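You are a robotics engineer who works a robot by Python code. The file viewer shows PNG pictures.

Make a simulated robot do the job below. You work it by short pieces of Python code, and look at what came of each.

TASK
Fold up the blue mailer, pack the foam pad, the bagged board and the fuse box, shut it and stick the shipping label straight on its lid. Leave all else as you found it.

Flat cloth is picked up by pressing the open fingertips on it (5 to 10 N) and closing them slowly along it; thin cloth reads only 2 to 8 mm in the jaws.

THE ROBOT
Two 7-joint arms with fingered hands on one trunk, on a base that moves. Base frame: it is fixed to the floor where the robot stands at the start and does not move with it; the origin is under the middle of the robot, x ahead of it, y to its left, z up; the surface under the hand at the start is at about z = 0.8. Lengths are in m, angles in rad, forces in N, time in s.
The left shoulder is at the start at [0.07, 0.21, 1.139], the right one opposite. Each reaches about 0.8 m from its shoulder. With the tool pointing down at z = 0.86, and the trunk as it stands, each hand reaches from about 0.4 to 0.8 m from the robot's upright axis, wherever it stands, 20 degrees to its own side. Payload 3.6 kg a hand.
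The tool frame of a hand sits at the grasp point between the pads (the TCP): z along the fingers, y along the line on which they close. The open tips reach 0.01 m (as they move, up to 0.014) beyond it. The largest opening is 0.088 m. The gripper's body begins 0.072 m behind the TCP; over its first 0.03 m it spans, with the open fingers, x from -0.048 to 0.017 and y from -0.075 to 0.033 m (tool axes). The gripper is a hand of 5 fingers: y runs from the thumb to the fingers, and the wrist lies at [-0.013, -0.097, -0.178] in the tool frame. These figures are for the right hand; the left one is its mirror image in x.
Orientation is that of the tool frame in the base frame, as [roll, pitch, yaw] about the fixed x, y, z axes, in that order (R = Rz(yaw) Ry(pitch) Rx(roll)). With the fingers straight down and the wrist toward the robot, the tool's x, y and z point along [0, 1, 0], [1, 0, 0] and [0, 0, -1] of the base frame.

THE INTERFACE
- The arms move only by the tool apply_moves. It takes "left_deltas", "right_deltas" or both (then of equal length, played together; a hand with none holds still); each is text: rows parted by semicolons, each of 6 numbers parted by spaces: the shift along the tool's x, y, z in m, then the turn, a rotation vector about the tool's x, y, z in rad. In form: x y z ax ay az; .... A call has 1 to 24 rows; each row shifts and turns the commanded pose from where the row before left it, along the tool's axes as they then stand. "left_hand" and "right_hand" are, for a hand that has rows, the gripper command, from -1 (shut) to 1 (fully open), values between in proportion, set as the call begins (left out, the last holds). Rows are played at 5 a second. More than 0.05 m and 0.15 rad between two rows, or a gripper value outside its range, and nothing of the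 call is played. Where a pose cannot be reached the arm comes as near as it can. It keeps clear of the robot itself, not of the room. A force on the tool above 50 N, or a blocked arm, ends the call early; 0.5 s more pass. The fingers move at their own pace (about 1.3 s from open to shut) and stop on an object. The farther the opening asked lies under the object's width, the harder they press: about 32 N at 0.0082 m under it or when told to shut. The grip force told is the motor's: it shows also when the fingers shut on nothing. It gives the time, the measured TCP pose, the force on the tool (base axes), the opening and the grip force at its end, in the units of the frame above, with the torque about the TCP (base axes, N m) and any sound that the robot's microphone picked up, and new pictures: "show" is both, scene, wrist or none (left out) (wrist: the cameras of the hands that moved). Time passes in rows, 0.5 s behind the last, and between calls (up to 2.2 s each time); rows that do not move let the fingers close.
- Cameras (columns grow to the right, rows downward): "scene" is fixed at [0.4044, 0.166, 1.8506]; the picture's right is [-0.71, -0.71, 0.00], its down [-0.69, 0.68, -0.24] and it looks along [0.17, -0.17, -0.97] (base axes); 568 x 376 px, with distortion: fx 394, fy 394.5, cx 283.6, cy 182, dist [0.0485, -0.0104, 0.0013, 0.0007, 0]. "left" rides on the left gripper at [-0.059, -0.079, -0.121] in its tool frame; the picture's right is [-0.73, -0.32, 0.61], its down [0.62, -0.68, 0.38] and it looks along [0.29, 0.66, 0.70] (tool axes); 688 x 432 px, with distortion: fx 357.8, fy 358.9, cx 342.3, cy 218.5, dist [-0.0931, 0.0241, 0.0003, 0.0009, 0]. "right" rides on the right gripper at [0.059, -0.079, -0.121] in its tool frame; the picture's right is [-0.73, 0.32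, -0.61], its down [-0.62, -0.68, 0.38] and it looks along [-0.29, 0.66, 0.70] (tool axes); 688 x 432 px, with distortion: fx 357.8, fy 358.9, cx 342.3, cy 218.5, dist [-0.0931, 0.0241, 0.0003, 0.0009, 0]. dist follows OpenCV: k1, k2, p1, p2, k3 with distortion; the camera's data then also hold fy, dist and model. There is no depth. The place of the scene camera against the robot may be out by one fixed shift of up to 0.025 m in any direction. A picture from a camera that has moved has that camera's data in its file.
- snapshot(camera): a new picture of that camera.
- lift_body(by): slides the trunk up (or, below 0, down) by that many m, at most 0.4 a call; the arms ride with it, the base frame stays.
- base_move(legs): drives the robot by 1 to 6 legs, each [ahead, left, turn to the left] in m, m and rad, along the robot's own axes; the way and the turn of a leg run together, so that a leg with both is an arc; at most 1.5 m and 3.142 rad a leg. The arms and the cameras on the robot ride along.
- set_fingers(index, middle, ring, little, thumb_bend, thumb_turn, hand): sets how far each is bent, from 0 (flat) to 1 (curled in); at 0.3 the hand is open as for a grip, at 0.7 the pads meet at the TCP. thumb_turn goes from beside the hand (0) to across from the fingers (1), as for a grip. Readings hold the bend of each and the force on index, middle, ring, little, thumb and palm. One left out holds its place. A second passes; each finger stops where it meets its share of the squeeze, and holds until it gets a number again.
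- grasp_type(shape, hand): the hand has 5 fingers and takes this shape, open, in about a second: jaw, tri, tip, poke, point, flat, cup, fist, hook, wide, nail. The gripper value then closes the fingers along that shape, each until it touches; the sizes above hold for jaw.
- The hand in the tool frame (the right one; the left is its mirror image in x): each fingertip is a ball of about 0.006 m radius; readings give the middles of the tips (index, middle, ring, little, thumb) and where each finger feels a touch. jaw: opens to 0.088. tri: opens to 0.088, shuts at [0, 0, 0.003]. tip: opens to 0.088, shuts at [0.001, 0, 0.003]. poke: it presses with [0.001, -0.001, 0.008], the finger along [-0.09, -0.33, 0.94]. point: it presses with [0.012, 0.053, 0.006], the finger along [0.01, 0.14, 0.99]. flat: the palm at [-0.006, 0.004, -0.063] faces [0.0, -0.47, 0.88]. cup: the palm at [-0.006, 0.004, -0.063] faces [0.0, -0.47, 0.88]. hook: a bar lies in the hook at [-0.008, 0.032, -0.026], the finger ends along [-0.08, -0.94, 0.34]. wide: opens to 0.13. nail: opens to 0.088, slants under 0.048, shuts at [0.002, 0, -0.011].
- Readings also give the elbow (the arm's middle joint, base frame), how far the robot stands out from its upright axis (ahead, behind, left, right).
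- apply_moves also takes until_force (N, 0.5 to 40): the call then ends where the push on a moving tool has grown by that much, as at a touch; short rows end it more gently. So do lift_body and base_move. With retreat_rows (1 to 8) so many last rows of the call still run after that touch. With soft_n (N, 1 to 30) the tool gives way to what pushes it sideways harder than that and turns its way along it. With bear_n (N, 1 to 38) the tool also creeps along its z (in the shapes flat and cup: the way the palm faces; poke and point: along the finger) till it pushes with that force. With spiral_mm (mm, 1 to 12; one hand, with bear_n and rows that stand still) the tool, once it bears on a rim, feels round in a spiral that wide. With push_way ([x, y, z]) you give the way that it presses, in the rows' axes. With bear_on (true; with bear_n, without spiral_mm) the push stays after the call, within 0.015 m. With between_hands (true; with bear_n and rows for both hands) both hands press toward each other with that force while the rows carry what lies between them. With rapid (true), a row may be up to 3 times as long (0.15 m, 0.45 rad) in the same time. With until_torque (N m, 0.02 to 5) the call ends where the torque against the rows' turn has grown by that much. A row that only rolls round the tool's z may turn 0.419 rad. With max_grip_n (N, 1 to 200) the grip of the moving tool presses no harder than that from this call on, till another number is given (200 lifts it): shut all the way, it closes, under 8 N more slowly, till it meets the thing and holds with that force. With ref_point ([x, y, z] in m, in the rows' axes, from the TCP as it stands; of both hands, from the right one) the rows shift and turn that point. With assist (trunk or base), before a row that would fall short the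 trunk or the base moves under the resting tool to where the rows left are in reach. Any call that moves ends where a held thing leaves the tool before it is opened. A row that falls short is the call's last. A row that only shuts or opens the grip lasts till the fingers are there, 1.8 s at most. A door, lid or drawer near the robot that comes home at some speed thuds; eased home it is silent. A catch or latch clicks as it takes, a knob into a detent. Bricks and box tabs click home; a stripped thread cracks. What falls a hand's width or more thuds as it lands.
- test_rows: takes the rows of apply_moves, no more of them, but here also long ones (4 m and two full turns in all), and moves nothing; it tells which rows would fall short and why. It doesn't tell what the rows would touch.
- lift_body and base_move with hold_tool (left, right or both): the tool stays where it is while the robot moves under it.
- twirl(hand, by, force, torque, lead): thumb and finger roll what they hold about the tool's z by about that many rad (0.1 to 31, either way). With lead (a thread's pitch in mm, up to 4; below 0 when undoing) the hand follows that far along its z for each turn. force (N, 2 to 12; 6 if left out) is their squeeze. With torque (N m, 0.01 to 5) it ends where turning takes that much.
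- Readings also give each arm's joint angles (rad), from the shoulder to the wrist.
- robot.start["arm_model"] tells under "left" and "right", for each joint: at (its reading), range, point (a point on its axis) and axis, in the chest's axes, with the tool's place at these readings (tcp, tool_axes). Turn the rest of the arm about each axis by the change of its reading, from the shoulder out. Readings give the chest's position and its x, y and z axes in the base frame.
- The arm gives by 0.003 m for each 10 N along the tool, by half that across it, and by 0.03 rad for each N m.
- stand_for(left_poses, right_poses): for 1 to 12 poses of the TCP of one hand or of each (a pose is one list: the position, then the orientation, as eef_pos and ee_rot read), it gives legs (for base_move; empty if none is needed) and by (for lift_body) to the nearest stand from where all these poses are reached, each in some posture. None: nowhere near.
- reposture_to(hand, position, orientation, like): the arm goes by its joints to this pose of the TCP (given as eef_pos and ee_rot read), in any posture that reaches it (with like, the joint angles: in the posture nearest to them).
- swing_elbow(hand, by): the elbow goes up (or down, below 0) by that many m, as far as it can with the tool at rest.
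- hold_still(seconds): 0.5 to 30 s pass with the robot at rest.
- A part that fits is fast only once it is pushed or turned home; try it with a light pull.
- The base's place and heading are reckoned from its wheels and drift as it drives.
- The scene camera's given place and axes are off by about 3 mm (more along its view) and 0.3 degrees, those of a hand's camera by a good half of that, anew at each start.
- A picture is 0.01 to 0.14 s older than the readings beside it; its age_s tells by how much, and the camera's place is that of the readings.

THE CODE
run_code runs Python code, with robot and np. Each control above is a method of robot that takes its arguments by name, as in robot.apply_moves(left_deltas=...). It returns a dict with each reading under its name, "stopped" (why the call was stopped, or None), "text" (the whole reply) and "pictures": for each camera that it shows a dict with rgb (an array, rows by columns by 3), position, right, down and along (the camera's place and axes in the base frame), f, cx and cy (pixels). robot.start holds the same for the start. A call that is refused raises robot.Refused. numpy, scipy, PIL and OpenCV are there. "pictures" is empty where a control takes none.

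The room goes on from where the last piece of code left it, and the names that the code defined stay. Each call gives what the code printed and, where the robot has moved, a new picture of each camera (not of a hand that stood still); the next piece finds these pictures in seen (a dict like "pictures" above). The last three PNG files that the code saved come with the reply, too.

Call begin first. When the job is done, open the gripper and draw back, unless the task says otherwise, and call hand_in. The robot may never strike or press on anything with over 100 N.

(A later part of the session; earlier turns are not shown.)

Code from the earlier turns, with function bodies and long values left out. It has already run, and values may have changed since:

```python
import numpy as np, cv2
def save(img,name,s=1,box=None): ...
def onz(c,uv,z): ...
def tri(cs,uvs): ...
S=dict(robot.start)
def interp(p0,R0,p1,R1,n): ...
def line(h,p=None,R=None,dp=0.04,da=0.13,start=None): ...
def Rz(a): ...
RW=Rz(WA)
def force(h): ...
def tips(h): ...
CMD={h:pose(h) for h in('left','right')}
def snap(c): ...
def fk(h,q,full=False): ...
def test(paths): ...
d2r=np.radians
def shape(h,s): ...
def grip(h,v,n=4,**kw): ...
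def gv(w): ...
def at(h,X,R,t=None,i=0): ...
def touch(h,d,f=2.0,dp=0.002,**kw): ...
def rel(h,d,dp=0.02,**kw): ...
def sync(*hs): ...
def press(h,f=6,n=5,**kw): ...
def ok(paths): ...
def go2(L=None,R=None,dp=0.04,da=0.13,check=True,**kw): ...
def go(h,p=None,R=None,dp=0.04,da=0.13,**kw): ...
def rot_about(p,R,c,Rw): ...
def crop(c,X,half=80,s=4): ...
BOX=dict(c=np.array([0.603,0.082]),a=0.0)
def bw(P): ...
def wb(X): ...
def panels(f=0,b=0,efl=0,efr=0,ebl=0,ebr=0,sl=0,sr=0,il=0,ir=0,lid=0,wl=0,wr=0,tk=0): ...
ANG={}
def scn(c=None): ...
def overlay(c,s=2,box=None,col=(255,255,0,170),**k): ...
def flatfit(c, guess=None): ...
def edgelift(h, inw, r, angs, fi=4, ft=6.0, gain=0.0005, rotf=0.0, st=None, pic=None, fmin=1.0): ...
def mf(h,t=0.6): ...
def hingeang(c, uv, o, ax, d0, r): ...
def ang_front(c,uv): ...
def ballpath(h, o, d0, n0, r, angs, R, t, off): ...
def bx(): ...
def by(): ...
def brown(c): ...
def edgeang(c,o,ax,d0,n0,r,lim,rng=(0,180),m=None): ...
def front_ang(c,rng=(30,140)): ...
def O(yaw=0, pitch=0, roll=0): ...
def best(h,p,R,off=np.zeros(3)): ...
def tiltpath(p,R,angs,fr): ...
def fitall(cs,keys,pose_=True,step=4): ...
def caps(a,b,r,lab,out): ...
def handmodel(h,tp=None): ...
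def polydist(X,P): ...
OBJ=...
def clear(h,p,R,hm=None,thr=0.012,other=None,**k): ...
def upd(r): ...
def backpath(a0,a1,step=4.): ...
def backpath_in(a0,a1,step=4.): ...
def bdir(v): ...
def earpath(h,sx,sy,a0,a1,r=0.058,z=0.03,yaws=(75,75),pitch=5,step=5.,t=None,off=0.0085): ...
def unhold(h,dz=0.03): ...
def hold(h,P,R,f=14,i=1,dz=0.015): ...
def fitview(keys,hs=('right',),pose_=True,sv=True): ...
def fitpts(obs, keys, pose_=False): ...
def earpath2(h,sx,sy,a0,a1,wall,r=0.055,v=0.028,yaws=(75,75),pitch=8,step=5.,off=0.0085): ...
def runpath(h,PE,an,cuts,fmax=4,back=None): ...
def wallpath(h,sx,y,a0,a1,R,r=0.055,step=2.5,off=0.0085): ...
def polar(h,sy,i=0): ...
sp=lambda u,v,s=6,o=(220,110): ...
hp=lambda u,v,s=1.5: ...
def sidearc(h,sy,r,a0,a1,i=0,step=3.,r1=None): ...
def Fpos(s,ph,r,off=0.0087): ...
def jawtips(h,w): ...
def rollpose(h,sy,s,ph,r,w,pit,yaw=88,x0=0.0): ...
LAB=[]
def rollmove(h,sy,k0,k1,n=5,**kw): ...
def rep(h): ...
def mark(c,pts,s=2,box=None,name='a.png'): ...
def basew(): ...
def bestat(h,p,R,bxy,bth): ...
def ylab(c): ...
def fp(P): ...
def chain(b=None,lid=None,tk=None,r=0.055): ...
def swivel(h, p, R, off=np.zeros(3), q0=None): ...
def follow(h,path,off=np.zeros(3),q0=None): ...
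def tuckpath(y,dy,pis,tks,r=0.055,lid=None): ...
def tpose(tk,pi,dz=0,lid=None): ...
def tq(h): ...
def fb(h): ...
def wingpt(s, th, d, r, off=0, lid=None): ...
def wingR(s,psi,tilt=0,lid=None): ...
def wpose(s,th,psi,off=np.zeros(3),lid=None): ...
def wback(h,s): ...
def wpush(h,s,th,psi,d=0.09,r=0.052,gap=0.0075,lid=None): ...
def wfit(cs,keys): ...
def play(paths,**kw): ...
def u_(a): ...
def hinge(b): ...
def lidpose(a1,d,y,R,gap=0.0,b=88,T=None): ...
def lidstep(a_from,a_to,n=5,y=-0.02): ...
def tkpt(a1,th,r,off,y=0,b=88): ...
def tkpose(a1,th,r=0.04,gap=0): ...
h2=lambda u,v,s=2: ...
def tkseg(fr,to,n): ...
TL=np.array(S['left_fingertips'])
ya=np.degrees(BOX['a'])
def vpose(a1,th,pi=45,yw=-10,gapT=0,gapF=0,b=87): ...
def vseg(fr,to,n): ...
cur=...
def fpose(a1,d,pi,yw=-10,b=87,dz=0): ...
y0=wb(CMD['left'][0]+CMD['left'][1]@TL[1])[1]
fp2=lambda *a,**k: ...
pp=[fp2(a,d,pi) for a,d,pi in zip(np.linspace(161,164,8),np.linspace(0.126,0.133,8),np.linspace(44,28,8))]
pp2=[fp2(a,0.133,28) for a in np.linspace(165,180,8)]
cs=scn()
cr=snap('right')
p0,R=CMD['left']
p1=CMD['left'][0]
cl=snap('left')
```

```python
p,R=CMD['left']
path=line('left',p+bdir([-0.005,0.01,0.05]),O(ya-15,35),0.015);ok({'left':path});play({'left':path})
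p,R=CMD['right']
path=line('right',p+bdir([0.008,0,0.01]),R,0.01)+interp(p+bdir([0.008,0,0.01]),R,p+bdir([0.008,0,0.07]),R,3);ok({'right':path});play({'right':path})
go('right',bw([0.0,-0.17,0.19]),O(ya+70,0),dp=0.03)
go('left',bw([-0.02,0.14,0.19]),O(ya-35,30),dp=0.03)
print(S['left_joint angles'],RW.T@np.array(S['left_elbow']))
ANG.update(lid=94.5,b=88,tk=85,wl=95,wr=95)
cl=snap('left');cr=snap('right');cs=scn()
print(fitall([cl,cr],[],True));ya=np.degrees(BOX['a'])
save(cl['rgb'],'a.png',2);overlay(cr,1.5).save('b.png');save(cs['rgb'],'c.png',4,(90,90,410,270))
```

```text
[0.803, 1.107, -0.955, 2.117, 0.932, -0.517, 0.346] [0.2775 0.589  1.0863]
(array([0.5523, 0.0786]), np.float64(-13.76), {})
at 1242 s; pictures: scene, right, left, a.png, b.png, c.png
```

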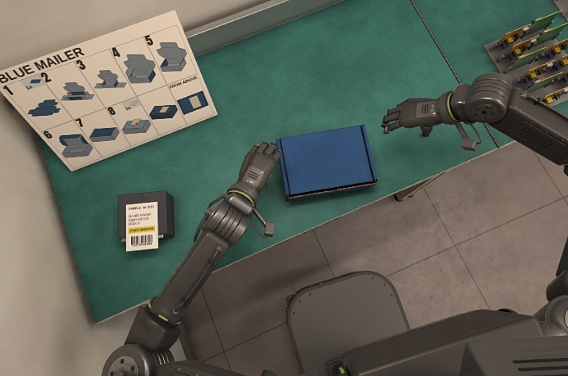

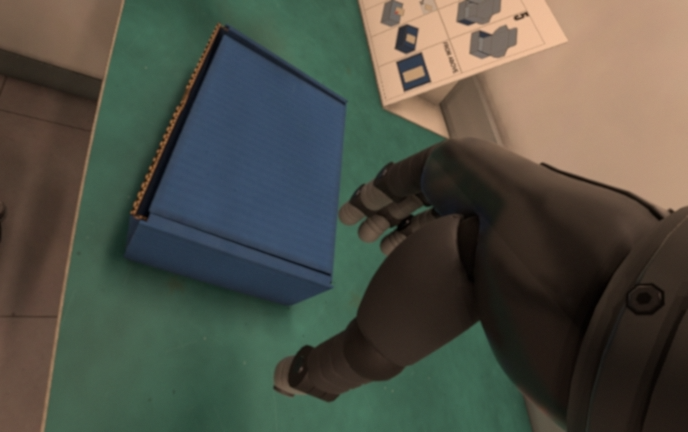

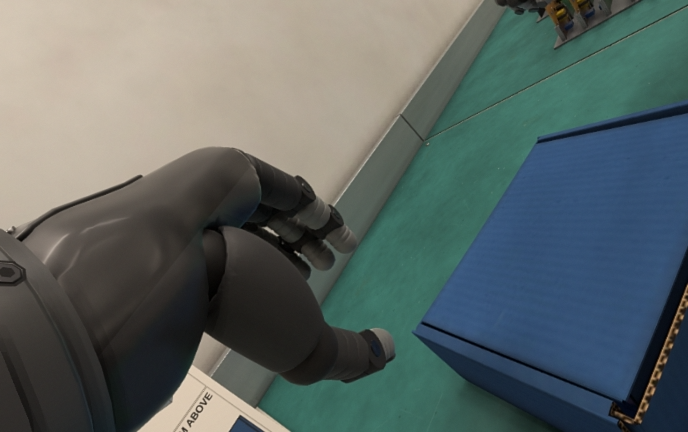

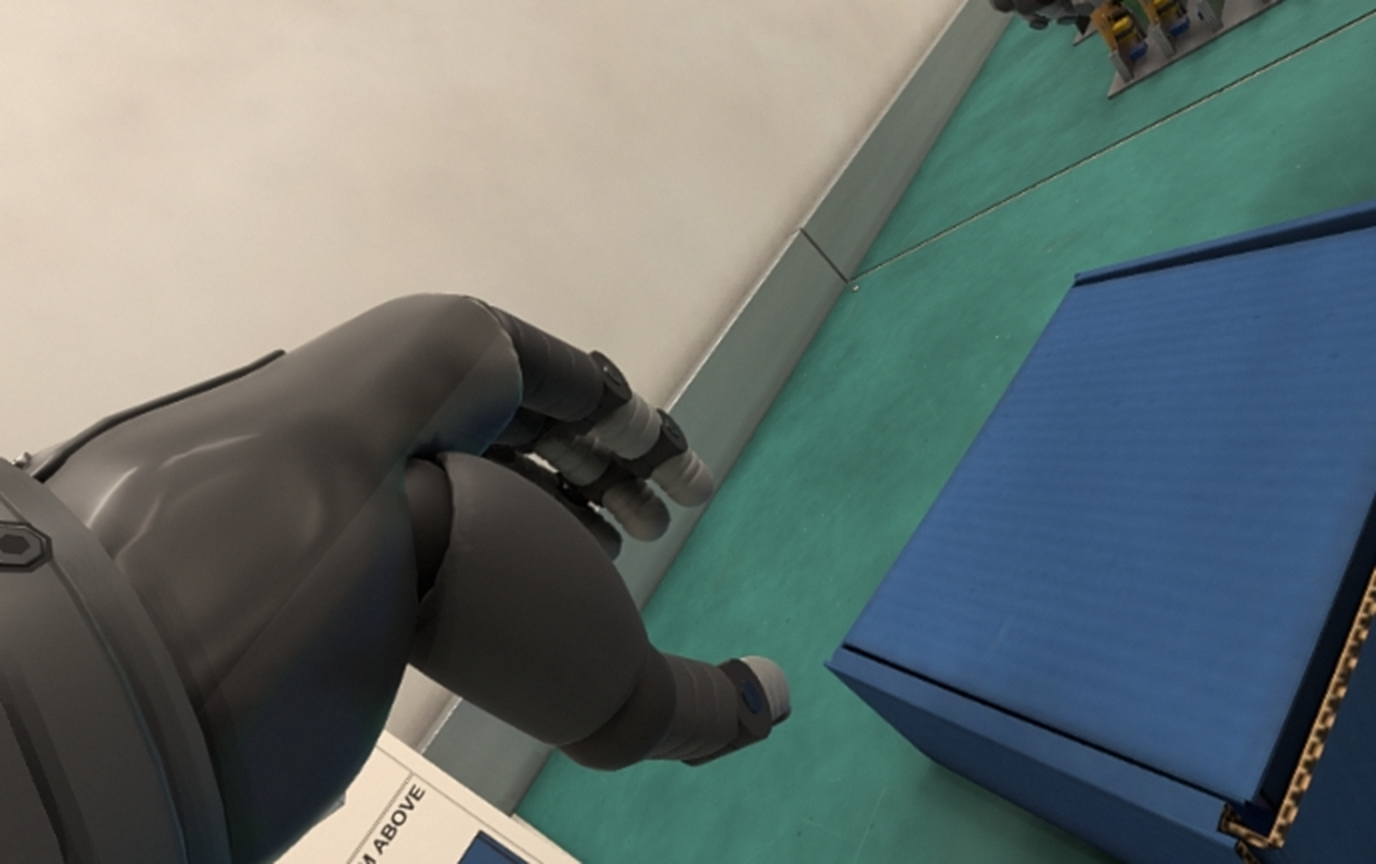

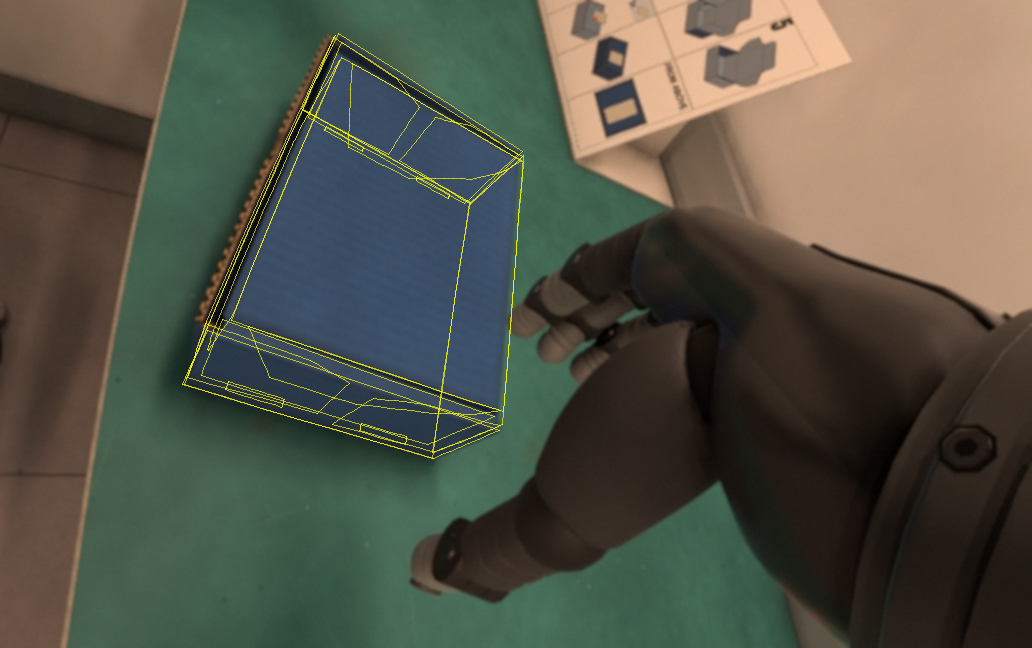

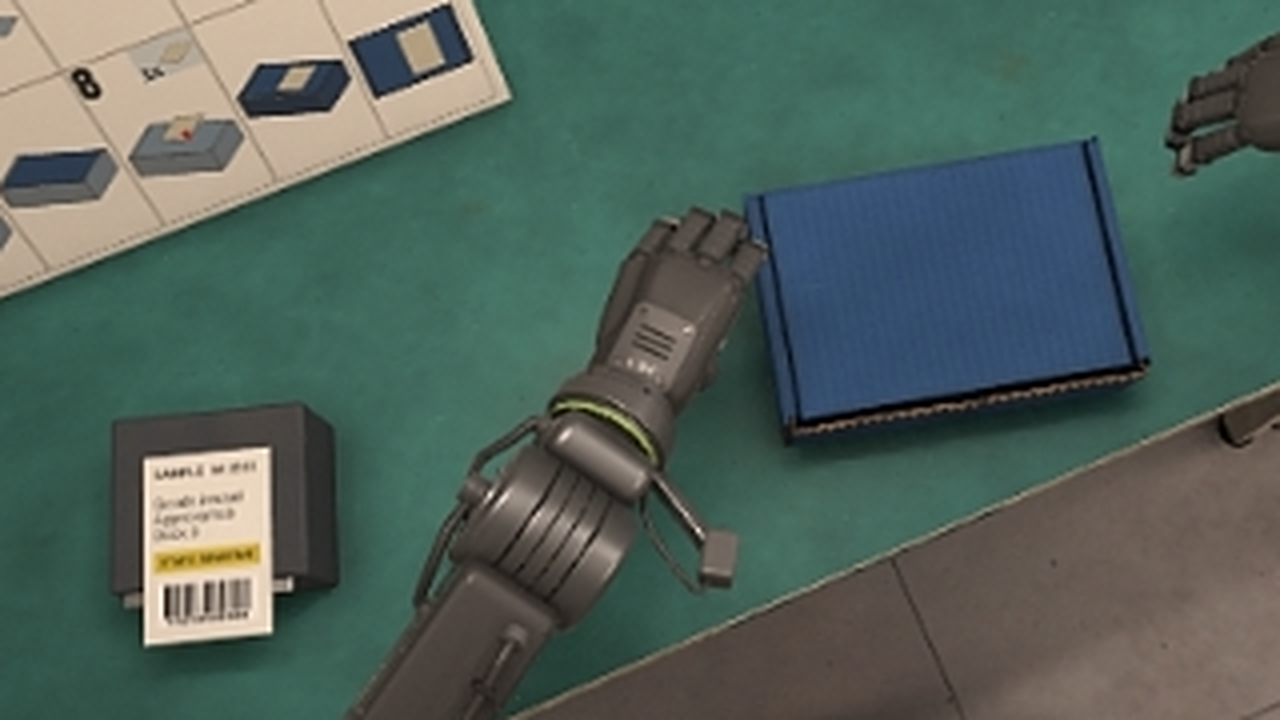

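```python
print(LAB,OBJ)
LA=np.array(LAB)[:,:2];NC=(LA[2]+LA[3])/2;FCe=(LA[0]+LA[1])/2;LY=np.degrees(np.arctan2(*(FCe-NC)[::-1]));print(NC,FCe,LY)
ld=np.array([np.cos(d2r(LY)),np.sin(d2r(LY)),0]);lp=np.array([-ld[1],ld[0],0])
N3=np.r_[NC,0.879]
w1=(np.array([0.47,0.40,1.0]),O(-25,40));w2=(N3-ld*0.03+lp*0.02+[0,0,0.09],O(LY,25));w3=(N3-ld*0.06+[0,0,0.015],O(LY,62))
path=line('left',*w1,0.03)+interp(*w1,*w2,7)
print([c for c in[clear('left',*q) for q in path] if c],test({'left':path}),best('left',*w2),best('left',*w3))
for e,m,q in follow('left',path)[3::3]:
    print(round(e,4),round(m,2),q.round(2),fk('left',q,True)[2][3].round(3))
```

```text
[array([0.6511, 0.5793, 0.877 ]), array([0.6207, 0.5079, 0.879 ]), array([0.5114, 0.5433, 0.8798]), array([0.5353, 0.6147, 0.8793])] {'disp': ([0.505, 0.48, 0.8], [0.69, 0.63, 0.881]), 'table': ([0.412, -2, 0.76], [1.1, 0.78, 0.801])}
[0.5233 0.579 ] [0.6359 0.5436] -17.464811826568727
[] every row is in reach m 0.61 [ 0.63  1.96 -1.27  1.85  0.65  0.29  0.94] m 0.44 [-0.45  0.43  0.77  1.57  2.43 -0.89 -1.77]
0.0001 0.14 [-0.    1.61 -0.41  2.37 -0.27 -0.33  1.66] [0.186 0.645 1.184]
0.0001 0.07 [ 0.32  1.94 -1.04  2.45 -1.11 -0.61  2.55] [0.145 0.638 1.271]
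0.0002 0.04 [ 0.76  1.97 -1.37  2.23 -1.47 -0.29  2.96] [0.098 0.642 1.255]
0.0 0.52 [ 1.85  2.03 -2.05  1.95 -1.15  0.37  2.45] [0.054 0.64  1.139]
at 1242 s; pictures: scene
```

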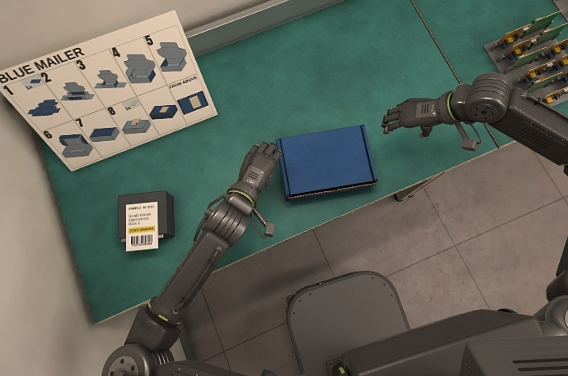

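```python
def swv(h,p,R,bxy,bth):
    c,a=basew();M=Rz(a-bth);pp=np.r_[c,0]+M@(np.array(p)-np.r_[bxy,0]);out=[]
    for m,q in sorted(swivel(h,pp,M@R),key=lambda t:-t[0])[:3]:
        el=np.r_[bxy,0]+M.T@(fk(h,q,True)[2][3]-np.r_[c,0]);out.append('%.2f %s el%s'%(m,q.round(1),el.round(2)))
    return out
G=(N3+ld*0.012,O(LY,65));PL=(bw([-0.05,-0.016,0.10]),O(ya,65))
for b,th in[((-0.05,0.15),-7),((-0.10,0.15),-7),((-0.10,0.15),5),((-0.15,0.15),0)]:
    print(b,th);print('  grasp',swv('left',*G,b,d2r(th)));print('  place',swv('left',*PL,b,d2r(th))[:2]);print('  right',bestat('right',bw([0.05,-0.016,0.08]),O(ya+55,10),b,d2r(th)))
```

```text
(-0.05, 0.15) -7
  grasp ['0.57 [ 0.1  1.1 -0.5  1.2  0.8  0.8  0.4] el[0.11 0.61 1.03]', '0.55 [ 0.1  0.5  0.5  1.2 -0.8  0.9  1.3] el[0.1  0.5  0.92]', '0.49 [ 0.1  0.4  0.6  1.2 -1.   0.9  1.3] el[0.11 0.48 0.91]']
  place ['0.58 [ 0.3  0.2 -1.   1.7 -1.4 -0.8  1.7] el[0.16 0.39 0.9 ]', '0.45 [ 0.1  0.  -0.7  1.7 -1.7 -0.5  1.7] el[0.1  0.34 0.88]']
  right m 0.73 [ 1.44  0.37 -1.84  1.12  1.72 -0.42 -0.16]
(-0.1, 0.15) -7
  grasp ['0.53 [ 0.3  0.5  0.4  0.9 -0.8  0.9  1.2] el[0.1  0.5  0.94]', '0.48 [ 0.3  0.5  0.5  0.9  2.2 -0.9 -1.9] el[0.11 0.49 0.93]', '0.46 [ 0.3  0.5  0.6  0.9 -1.   0.9  1.2] el[0.11 0.49 0.93]']
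  place ['0.59 [ 0.4  0.2 -0.9  1.5 -1.4 -0.7  1.8] el[0.13 0.37 0.91]', '0.44 [ 0.3  0.  -0.6  1.5 -1.6 -0.5  1.7] el[0.09 0.33 0.89]']
  right m 0.56 [ 1.33  0.15 -1.58  0.64  1.9  -0.6  -0.6 ]
(-0.1, 0.15) 5
  grasp ['0.54 [ 0.5  0.5 -0.   0.7 -0.6  0.9  1. ] el[0.1  0.52 0.96]', '0.48 [ 0.6  0.4  0.2  0.7 -0.9  0.9  1.1] el[0.11 0.5  0.96]', '0.47 [ 0.6  0.4  0.2  0.7 -0.9  0.9  1.1] el[0.11 0.5  0.96]']
  place ['0.39 [ 0.8  0.1 -1.5  1.3 -1.1 -1.   2. ] el[0.18 0.38 0.98]', '0.39 [ 0.5 -0.  -1.   1.3 -1.5 -0.7  1.9] el[0.11 0.35 0.92]']
  right m 0.78 [ 1.41  0.58 -1.79  1.08  1.8  -0.44 -0.26]
(-0.15, 0.15) 0
  grasp []
  place ['0.46 [ 0.9  0.1 -1.5  1.1 -1.1 -1.   2.1] el[0.15 0.37 0.99]', '0.40 [ 0.6  0.  -0.9  1.1 -1.6 -0.6  2. ] el[0.1  0.34 0.94]']
  right FAIL 0.010 [ 1.38  0.   -2.53  0.11  0.11  0.72  2.07]
at 1242 s; pictures: none, as the robot has not moved
```

```python
r=upd(robot.base_move(legs=[[-0.08,0,0]]));sync('left','right');print(r['stopped'],basew())
go('left',[0.50,0.33,0.97],O(-25,60),dp=0.03);print(S['left_joint angles'],RW.T@np.array(S['left_elbow']))
r=upd(robot.swing_elbow(hand='left',by=-0.2));print(r['stopped'],S['left_joint angles'],RW.T@np.array(S['left_elbow']));sync('left')
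w1=(np.array([0.46,0.47,0.95]),O(LY,60));w2=(N3-ld*0.06+[0,0,0.05],O(LY,55))
path=line('left',*w1,0.025)+interp(*w1,*w2,6)
print([c for c in[clear('left',*q) for q in path] if c],test({'left':path}))
for e,m,q in follow('left',path)[2::3]:
    print(round(e,4),round(m,2),q.round(2),fk('left',q,True)[2][3].round(3))
```

```text
None (array([-0.0458,  0.1506]), -0.124)
[-0.169, 0.702, -0.063, 2.079, -0.049, -0.08, 0.728] [0.0565 0.5486 0.9443]
None [-0.113, 0.183, 0.257, 2.082, 1.258, -0.536, -0.902] [0.0468 0.415  0.8824]
[] every row is in reach
0.0 0.45 [-0.22  0.25  0.4   2.06  1.51 -0.52 -1.05] [0.017 0.443 0.889]
0.0 0.52 [-0.28  0.26  0.58  2.    1.73 -0.6  -1.21] [-0.001  0.453  0.895]
0.0 0.69 [-0.25  0.36  0.68  1.83  1.84 -0.72 -1.27] [0.014 0.482 0.904]
0.0 0.57 [-0.19  0.47  0.76  1.61  1.92 -0.84 -1.33] [0.034 0.512 0.919]
at 1248 s; pictures: scene, right, left
```

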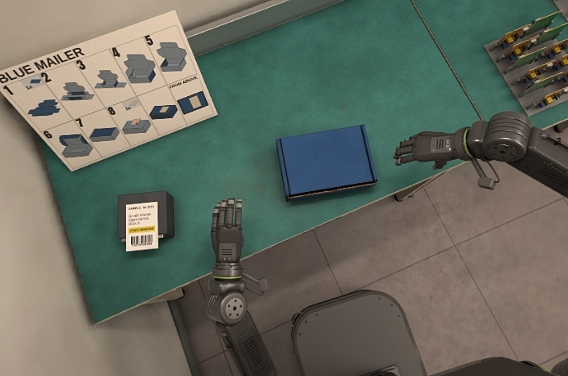

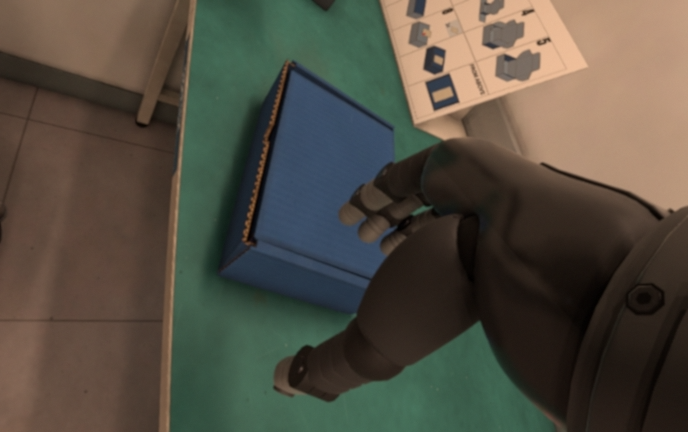

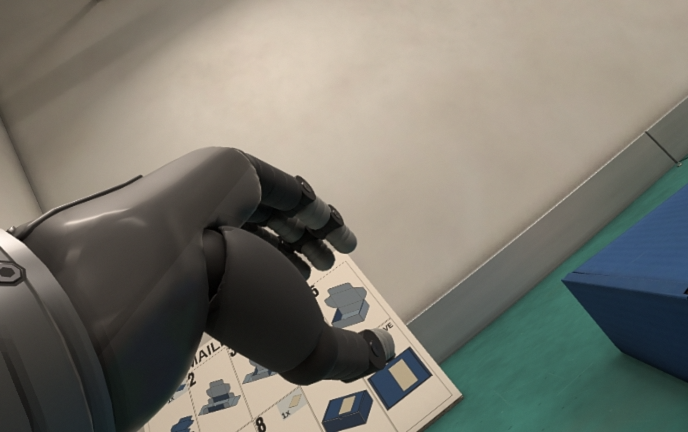

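```python
play({'left':path});print(S['left_joint angles'],RW.T@np.array(S['left_elbow']))
k1=snap('left');save(k1['rgb'],'a.png',2)
go('left',N3-ld*0.035+lp*0.045+[0,0,0.06],O(LY-5,30),dp=0.02);print(S['left_joint angles'],RW.T@np.array(S['left_elbow']))
k2=snap('left');save(k2['rgb'],'b.png',2)
```

```text
[-0.194, 0.469, 0.759, 1.613, 1.922, -0.85, -1.33] [0.0287 0.5124 0.9189]
[-0.134, 0.932, 0.511, 1.429, 1.738, -0.901, -0.932] [0.0772 0.6025 1.0105]
at 1253 s; pictures: scene, left, a.png, b.png
```

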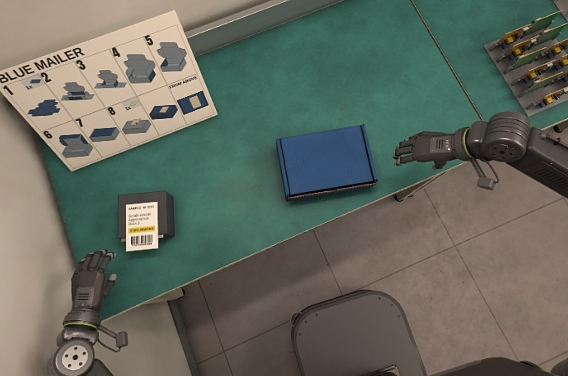

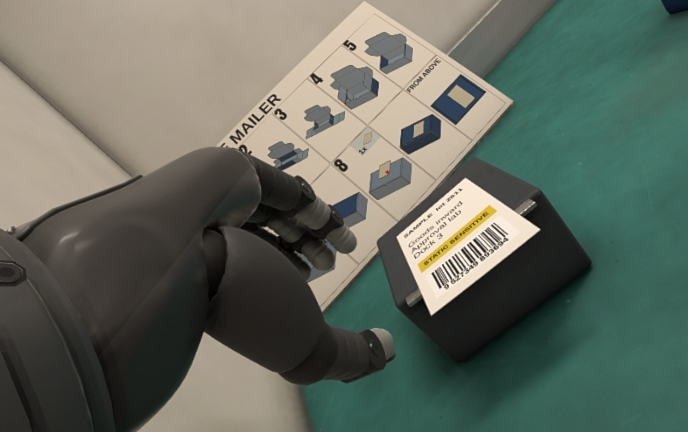

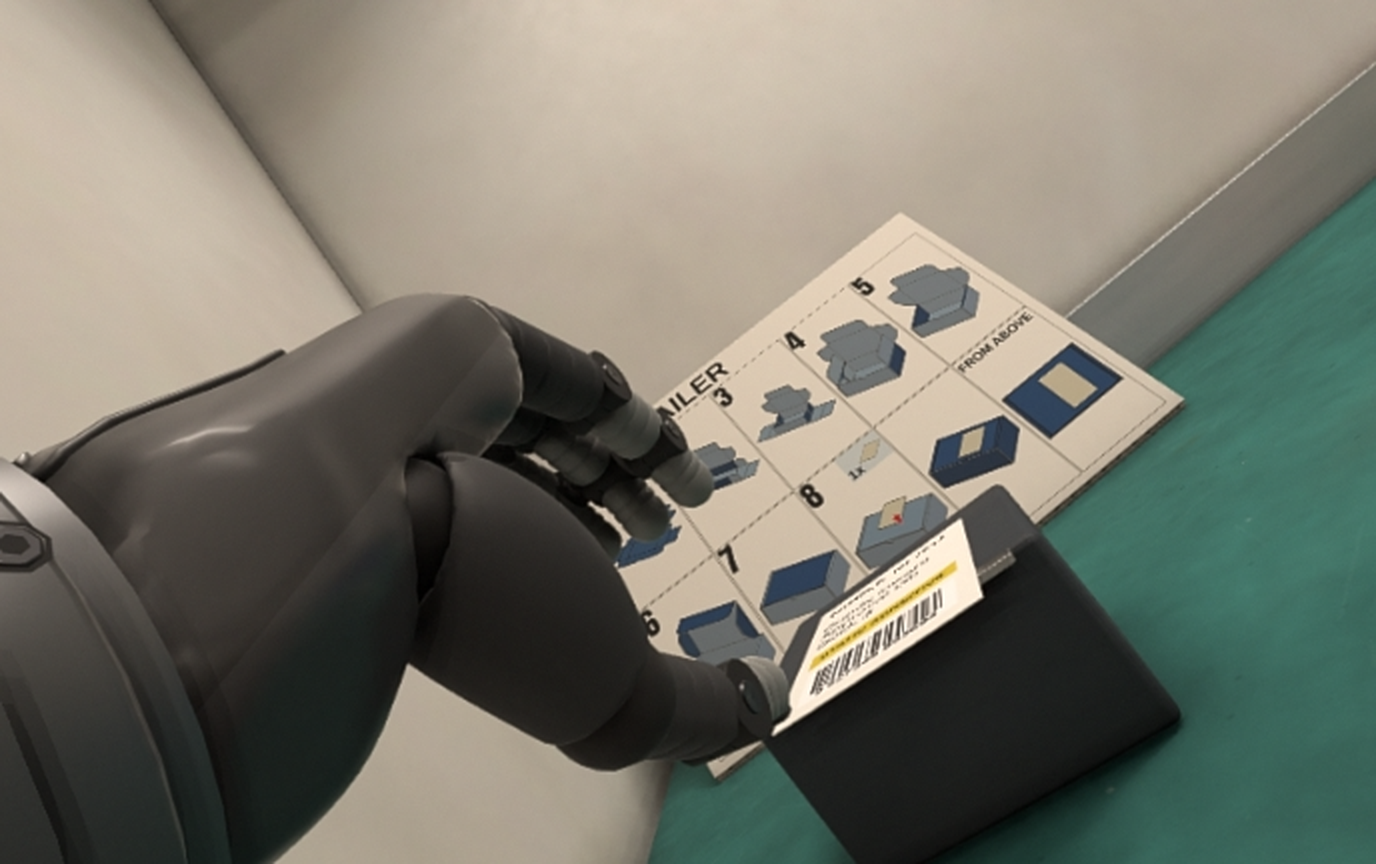

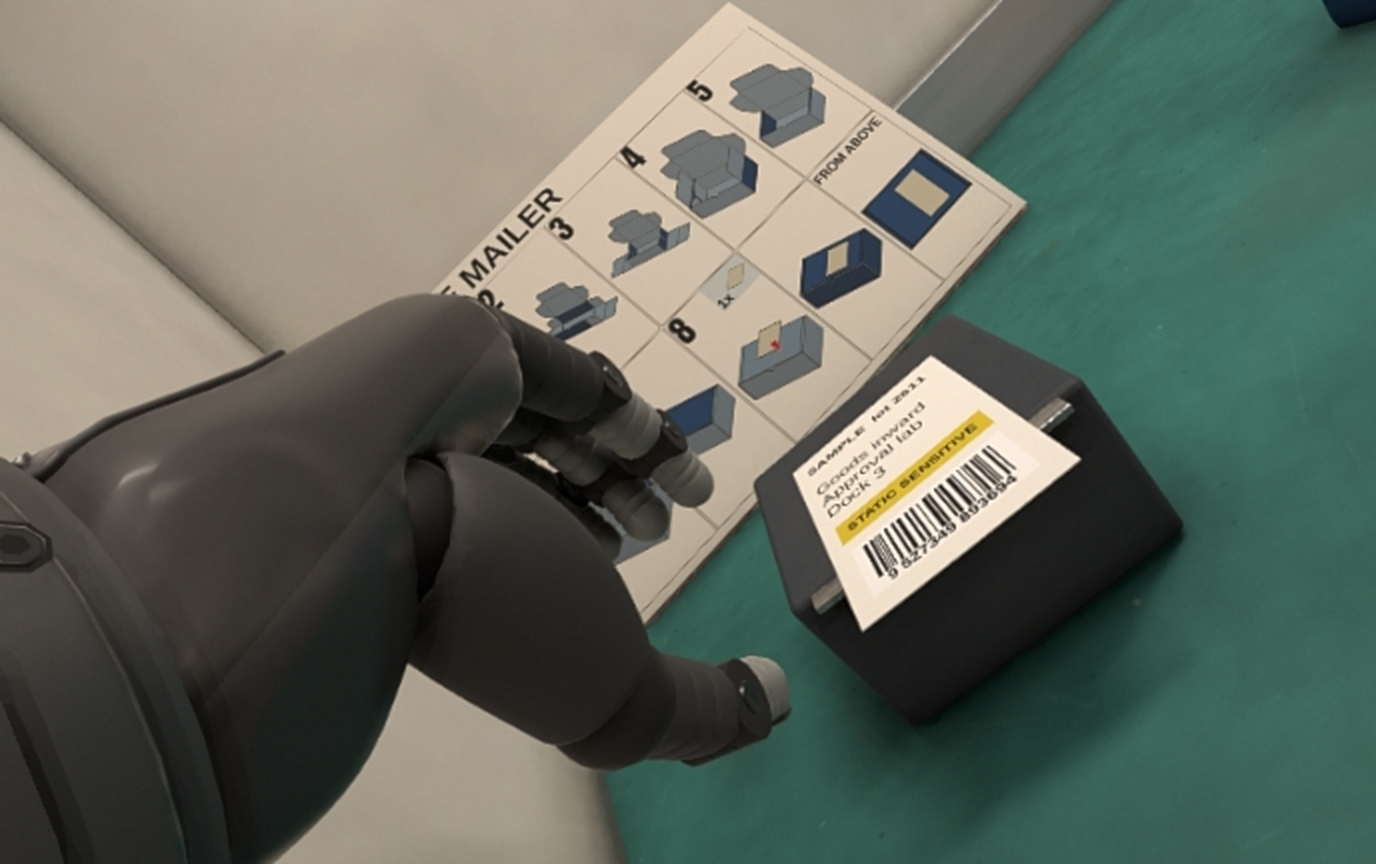

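```python
print(force('left').round(1))
pts={'FR':((961,519),(932,355)),'NR':((983,594),(1081,459)),'NL':((772,736),(863,631)),'barR':((1014,558),(1073,408)),'botR':((1180,720),(1182,530))}
LP={}
for k,(a,b) in pts.items():
    X,res=tri([k1,k2],[h2(*a),h2(*b)]);LP[k]=X;print(k,X.round(4),res)
z=(LP['NR'][2]+LP['NL'][2])/2
Q=onz(k2,np.array([h2(792,474),h2(932,355),h2(1081,459),h2(863,631)]),z);print(Q.round(4),[np.linalg.norm(Q[i]-Q[(i+1)%4]).round(4) for i in range(4)],np.degrees(np.arctan2(*(Q[0]+Q[1]-Q[2]-Q[3])[[1,0]])))
print(onz(k2,np.array([h2(1075,410),h2(818,612)]),z-0.002))
save(k2['rgb'],'a.png',5,(365,150,605,370));save(k1['rgb'],'b.png',5,(365,230,605,432))
```

```text
[ 0.4  0.1 -0.3]
FR [0.6203 0.5093 0.8787] [array([ 0.3, -1.1]), array([-0.3,  1.2])]
NR [0.5132 0.5439 0.8787] [array([ 0.1, -0.4]), array([-0.1,  0.4])]
NL [0.5363 0.6159 0.8782] [array([ 0.5, -1. ]), array([-0.3,  1.1])]
barR [0.5329 0.5254 0.8758] [array([ 0.3, -1.1]), array([-0.3,  1.1])]
botR [0.5398 0.515  0.8041] [array([ 0.2, -0.8]), array([-0.2,  0.8])]
[[0.6459 0.5805 0.8785]
 [0.6219 0.5077 0.8785]
 [0.5136 0.5435 0.8785]
 [0.5365 0.6153 0.8785]] [np.float64(0.0767), np.float64(0.114), np.float64(0.0754), np.float64(0.1148)] -17.976320843709694
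[[0.5312 0.5257 0.8765]
 [0.5633 0.6192 0.8765]]
at 1253 s; pictures: a.png, b.png
```

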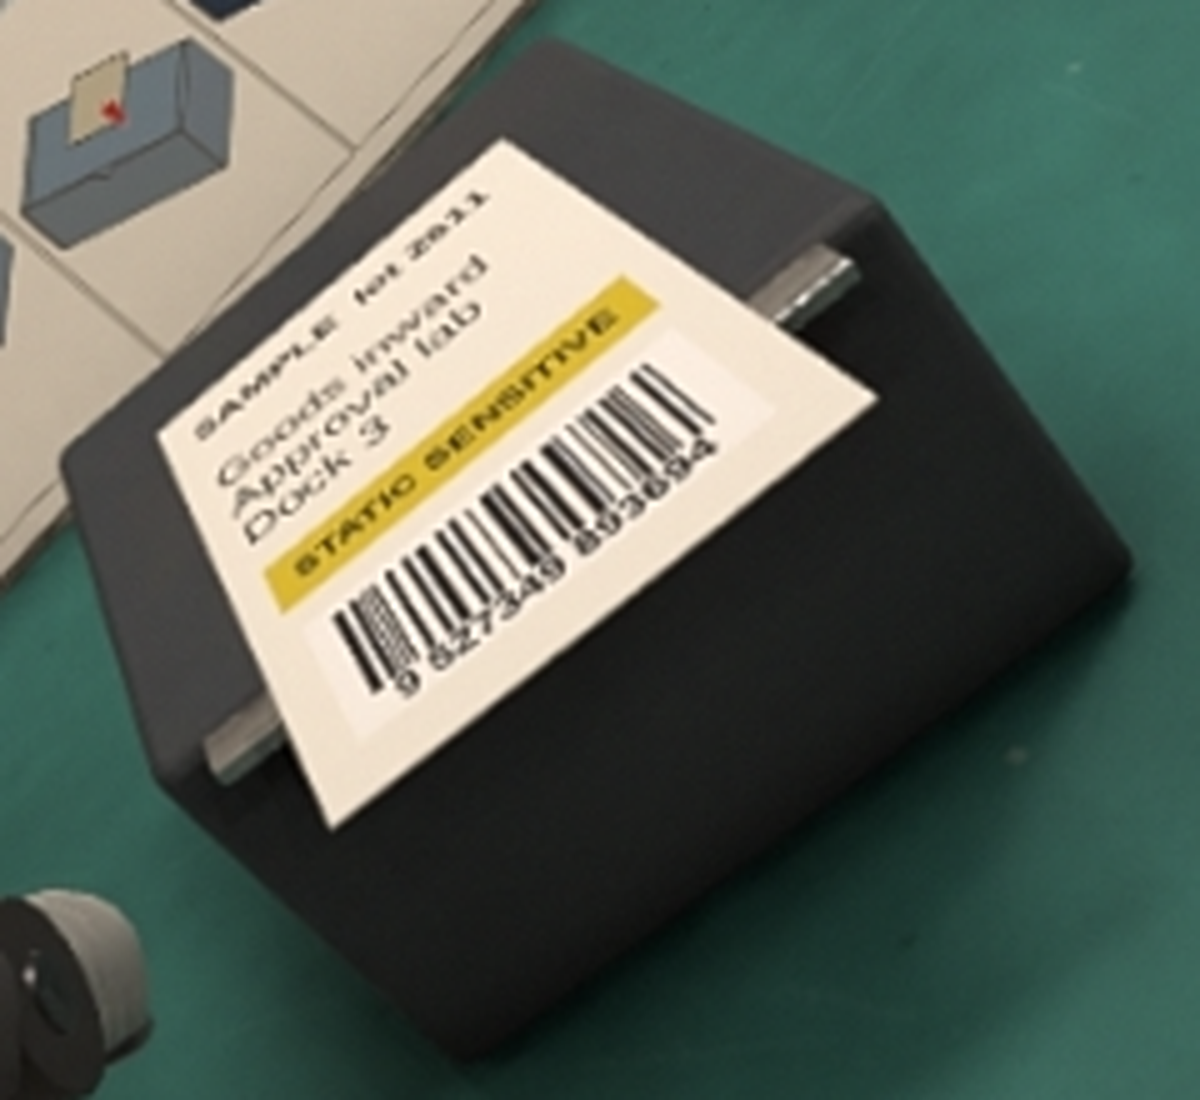

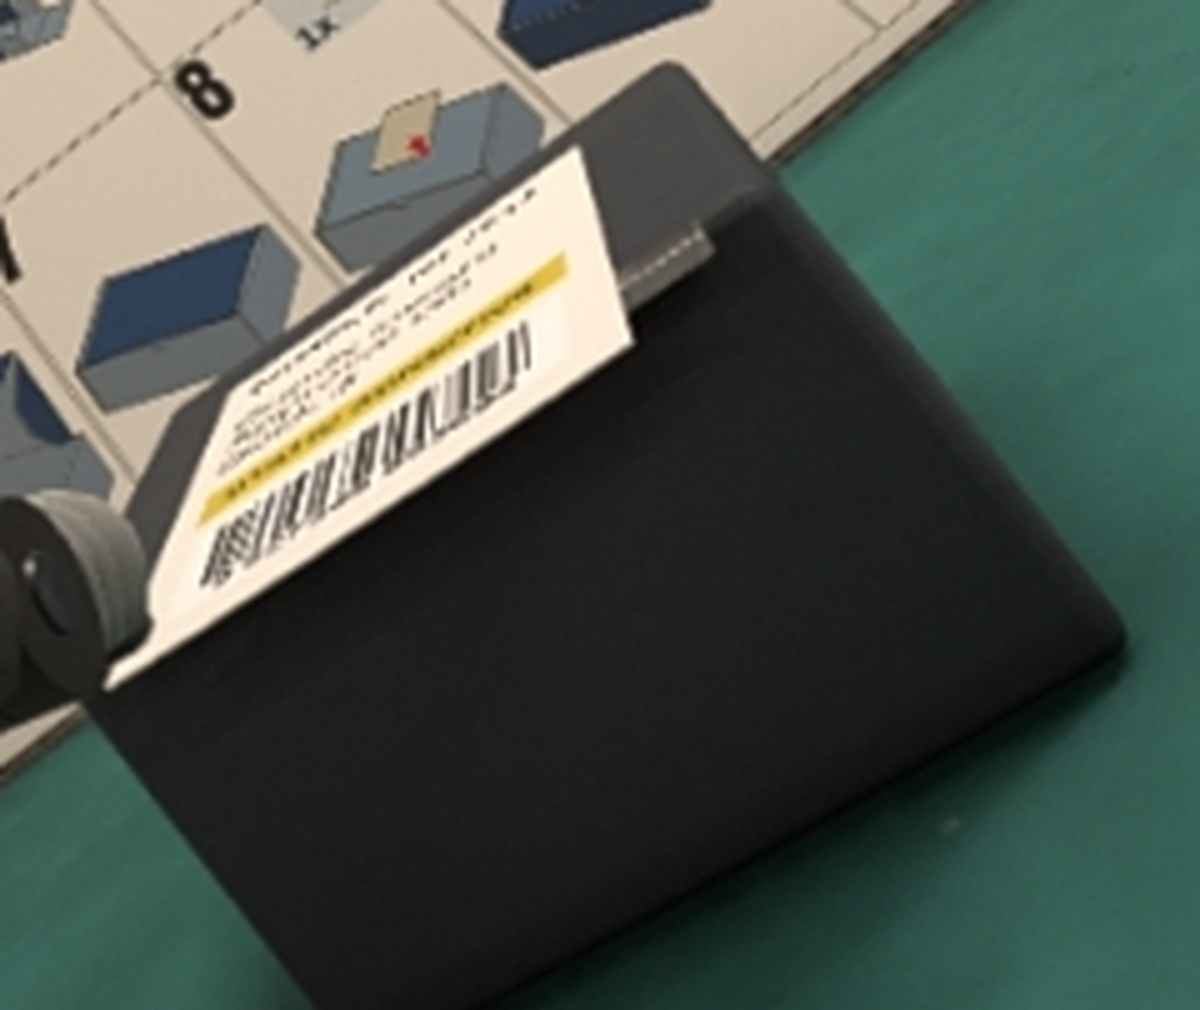

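```python
LY=-18.0;ld=np.array([np.cos(d2r(LY)),np.sin(d2r(LY)),0]);lp=np.array([-ld[1],ld[0],0])
N3=np.array([0.525,0.5795,0.8785]);del OBJ['disp']
go('left',N3-ld*0.06+[0,0,0.05],O(LY,55),dp=0.02)
shape('left','tri');grip('left',-1,n=8,max_grip_n=8);print(S['left_fingertips'],S['left_finger forces'],S['left_grip_width']);TS=np.array(S['left_fingertips'])
grip('left',gv(0.03),n=5);print(S['left_fingertips'])
RG=O(LY,74)
pg=N3+ld*0.011-RG@np.array([0.001,0,0.003])
path=line('left',pg-ld*0.04,RG,0.015)
print([c for c in[clear('left',*q,thr=0.02) for q in path] if c],clear('left',pg,RG,thr=0.03),test({'left':path+[(pg,RG)]}))
```

```text
[[-0.0073, 0.0005, 0.0032], [0.0082, 0.0014, 0.003], [0.0207, -0.0045, -0.0548], [0.0312, -0.004, -0.0592], [-0.0001, -0.0039, 0.0029]] [0.1, 0.0, 0.0, 0.0, 0.1, 0.0] 0.0
[[-0.0085, 0.0204, 0.004], [0.007, 0.021, 0.0046], [0.0209, -0.0057, -0.0462], [0.0303, -0.0068, -0.0524], [0.0006, -0.0219, 0.0031]]
[] table/wrist 18 every row is in reach
at 1262 s; pictures: scene, left
```

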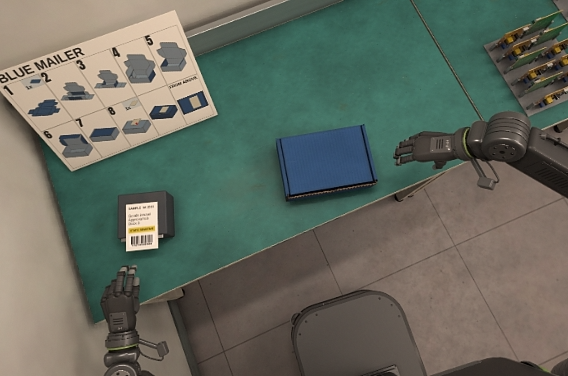

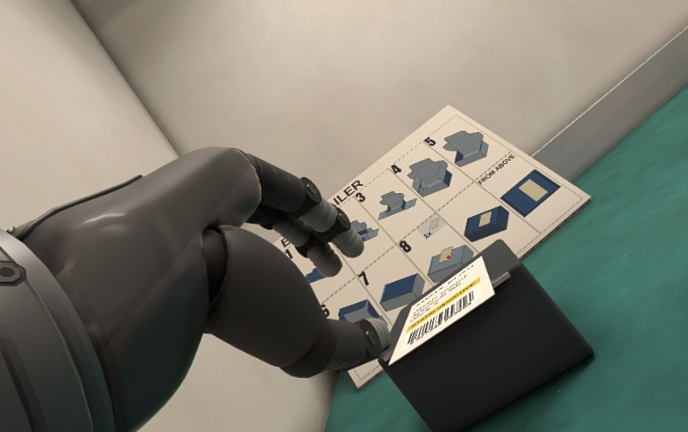

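```python
play({'left':path})
play({'left':line('left',pg,RG,0.006)},until_force=3)
print(force('left').round(1),S['left_finger forces']);T_=tips('left')-N3;print(np.c_[T_@ld,T_@lp,T_[:,2]].round(4))
k3=snap('left');save(k3['rgb'],'a.png',3,(200,100,620,432))
```

```text
[-0.8  0.6  0.1] [0.0, 0.0, 0.0, 0.1, 0.0, 0.0]
[[ 0.0171 -0.0086  0.019 ]
 [ 0.0179  0.0069  0.0194]
 [-0.0396  0.0214  0.008 ]
 [-0.0444  0.0305  0.0083]
 [ 0.0047  0.0005 -0.0214]]
at 1265 s; pictures: scene, left, a.png
```

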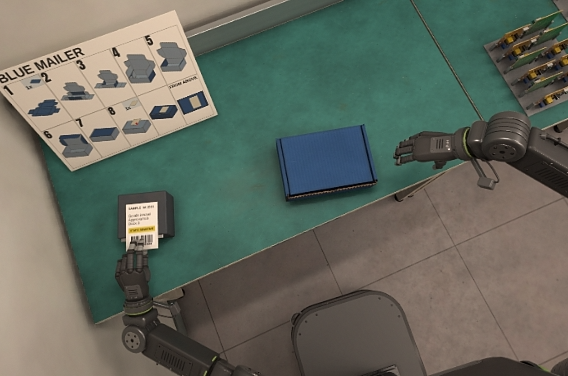

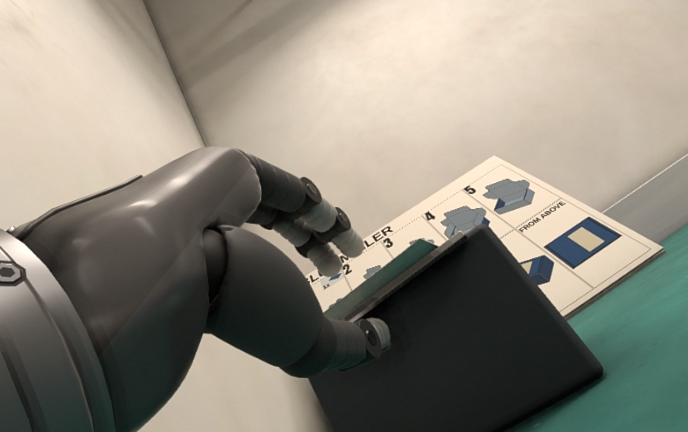

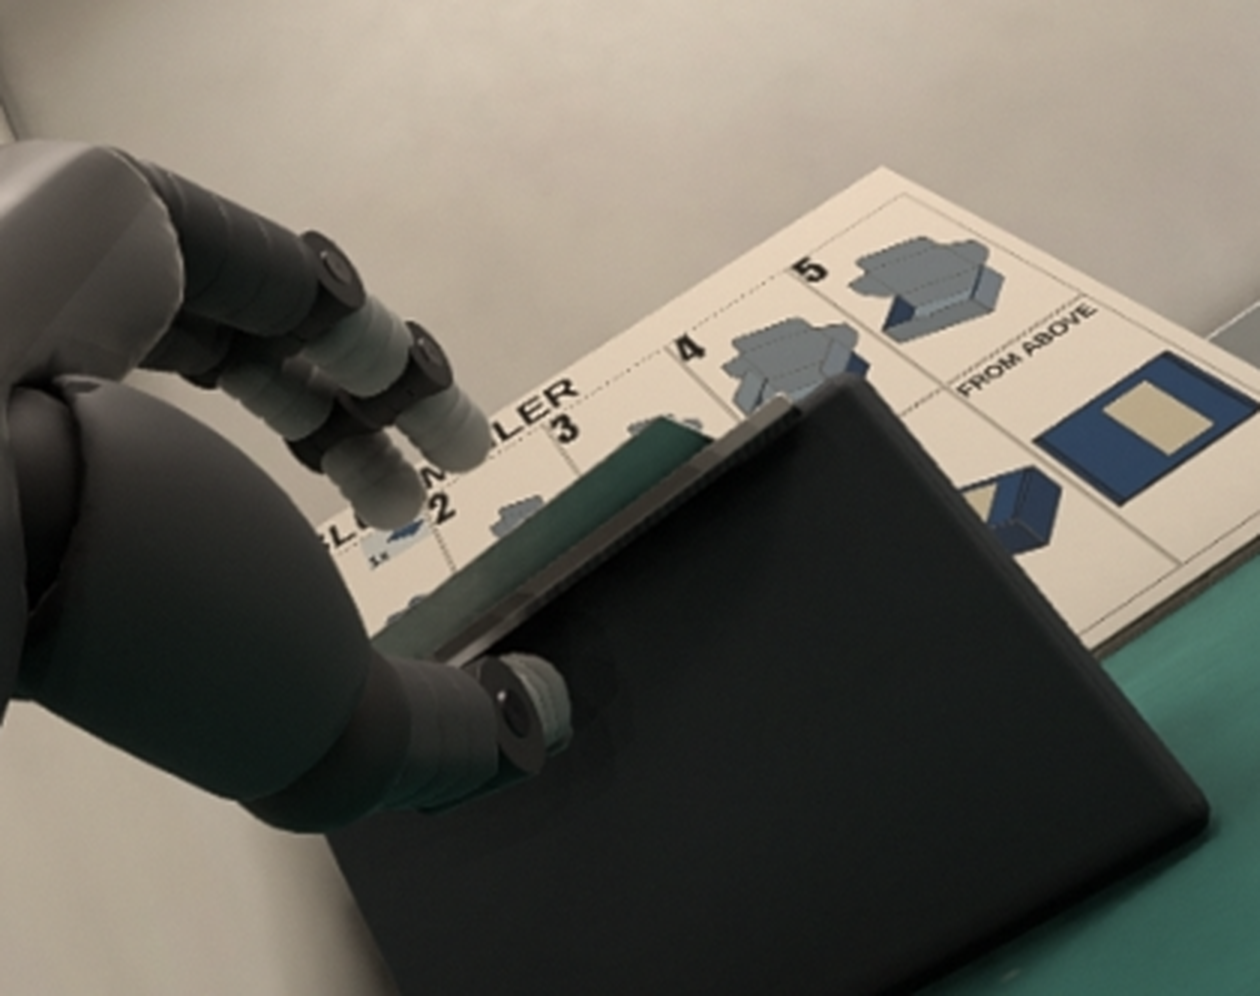

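```python
rel('left',ld*0.002+[0,0,0.0012])
grip('left',gv(0.008),n=4,max_grip_n=5);T_=tips('left')-N3;print(np.c_[T_@ld,T_@lp,T_[:,2]].round(4)[[0,1,4]],S['left_finger forces'])
grip('left',-1,n=7,max_grip_n=5)
print(force('left').round(1),S['left_finger forces'],S['left_grip_width'],S['left_touch']);T_=tips('left')-N3;print(np.c_[T_@ld,T_@lp,T_[:,2]].round(4)[[0,1,4]])
k3=snap('left');save(k3['rgb'],'a.png',3,(200,100,620,432));cs=scn();save(cs['rgb'],'b.png',6,(100,170,200,280))
```

```text
[[ 0.0151 -0.0077  0.0104]
 [ 0.0151  0.0072  0.01  ]
 [ 0.0083  0.001  -0.0088]] [0.0, 0.1, 0.0, 0.1, 0.1, 0.0]
[0.2 0.7 0.4] [1.7, 2.3, 0.0, 0.0, 4.1, 0.1] 0.0002 [[-0.0078, -0.0009, 0.0039], [0.0082, -0.0007, 0.0046], None, None, [-0.0004, -0.0026, 0.0008]]
[[ 0.0126 -0.0071  0.0039]
 [ 0.0128  0.0083  0.0042]
 [ 0.0097 -0.0005 -0.0054]]
at 1270 s; pictures: scene, left, a.png, b.png
```

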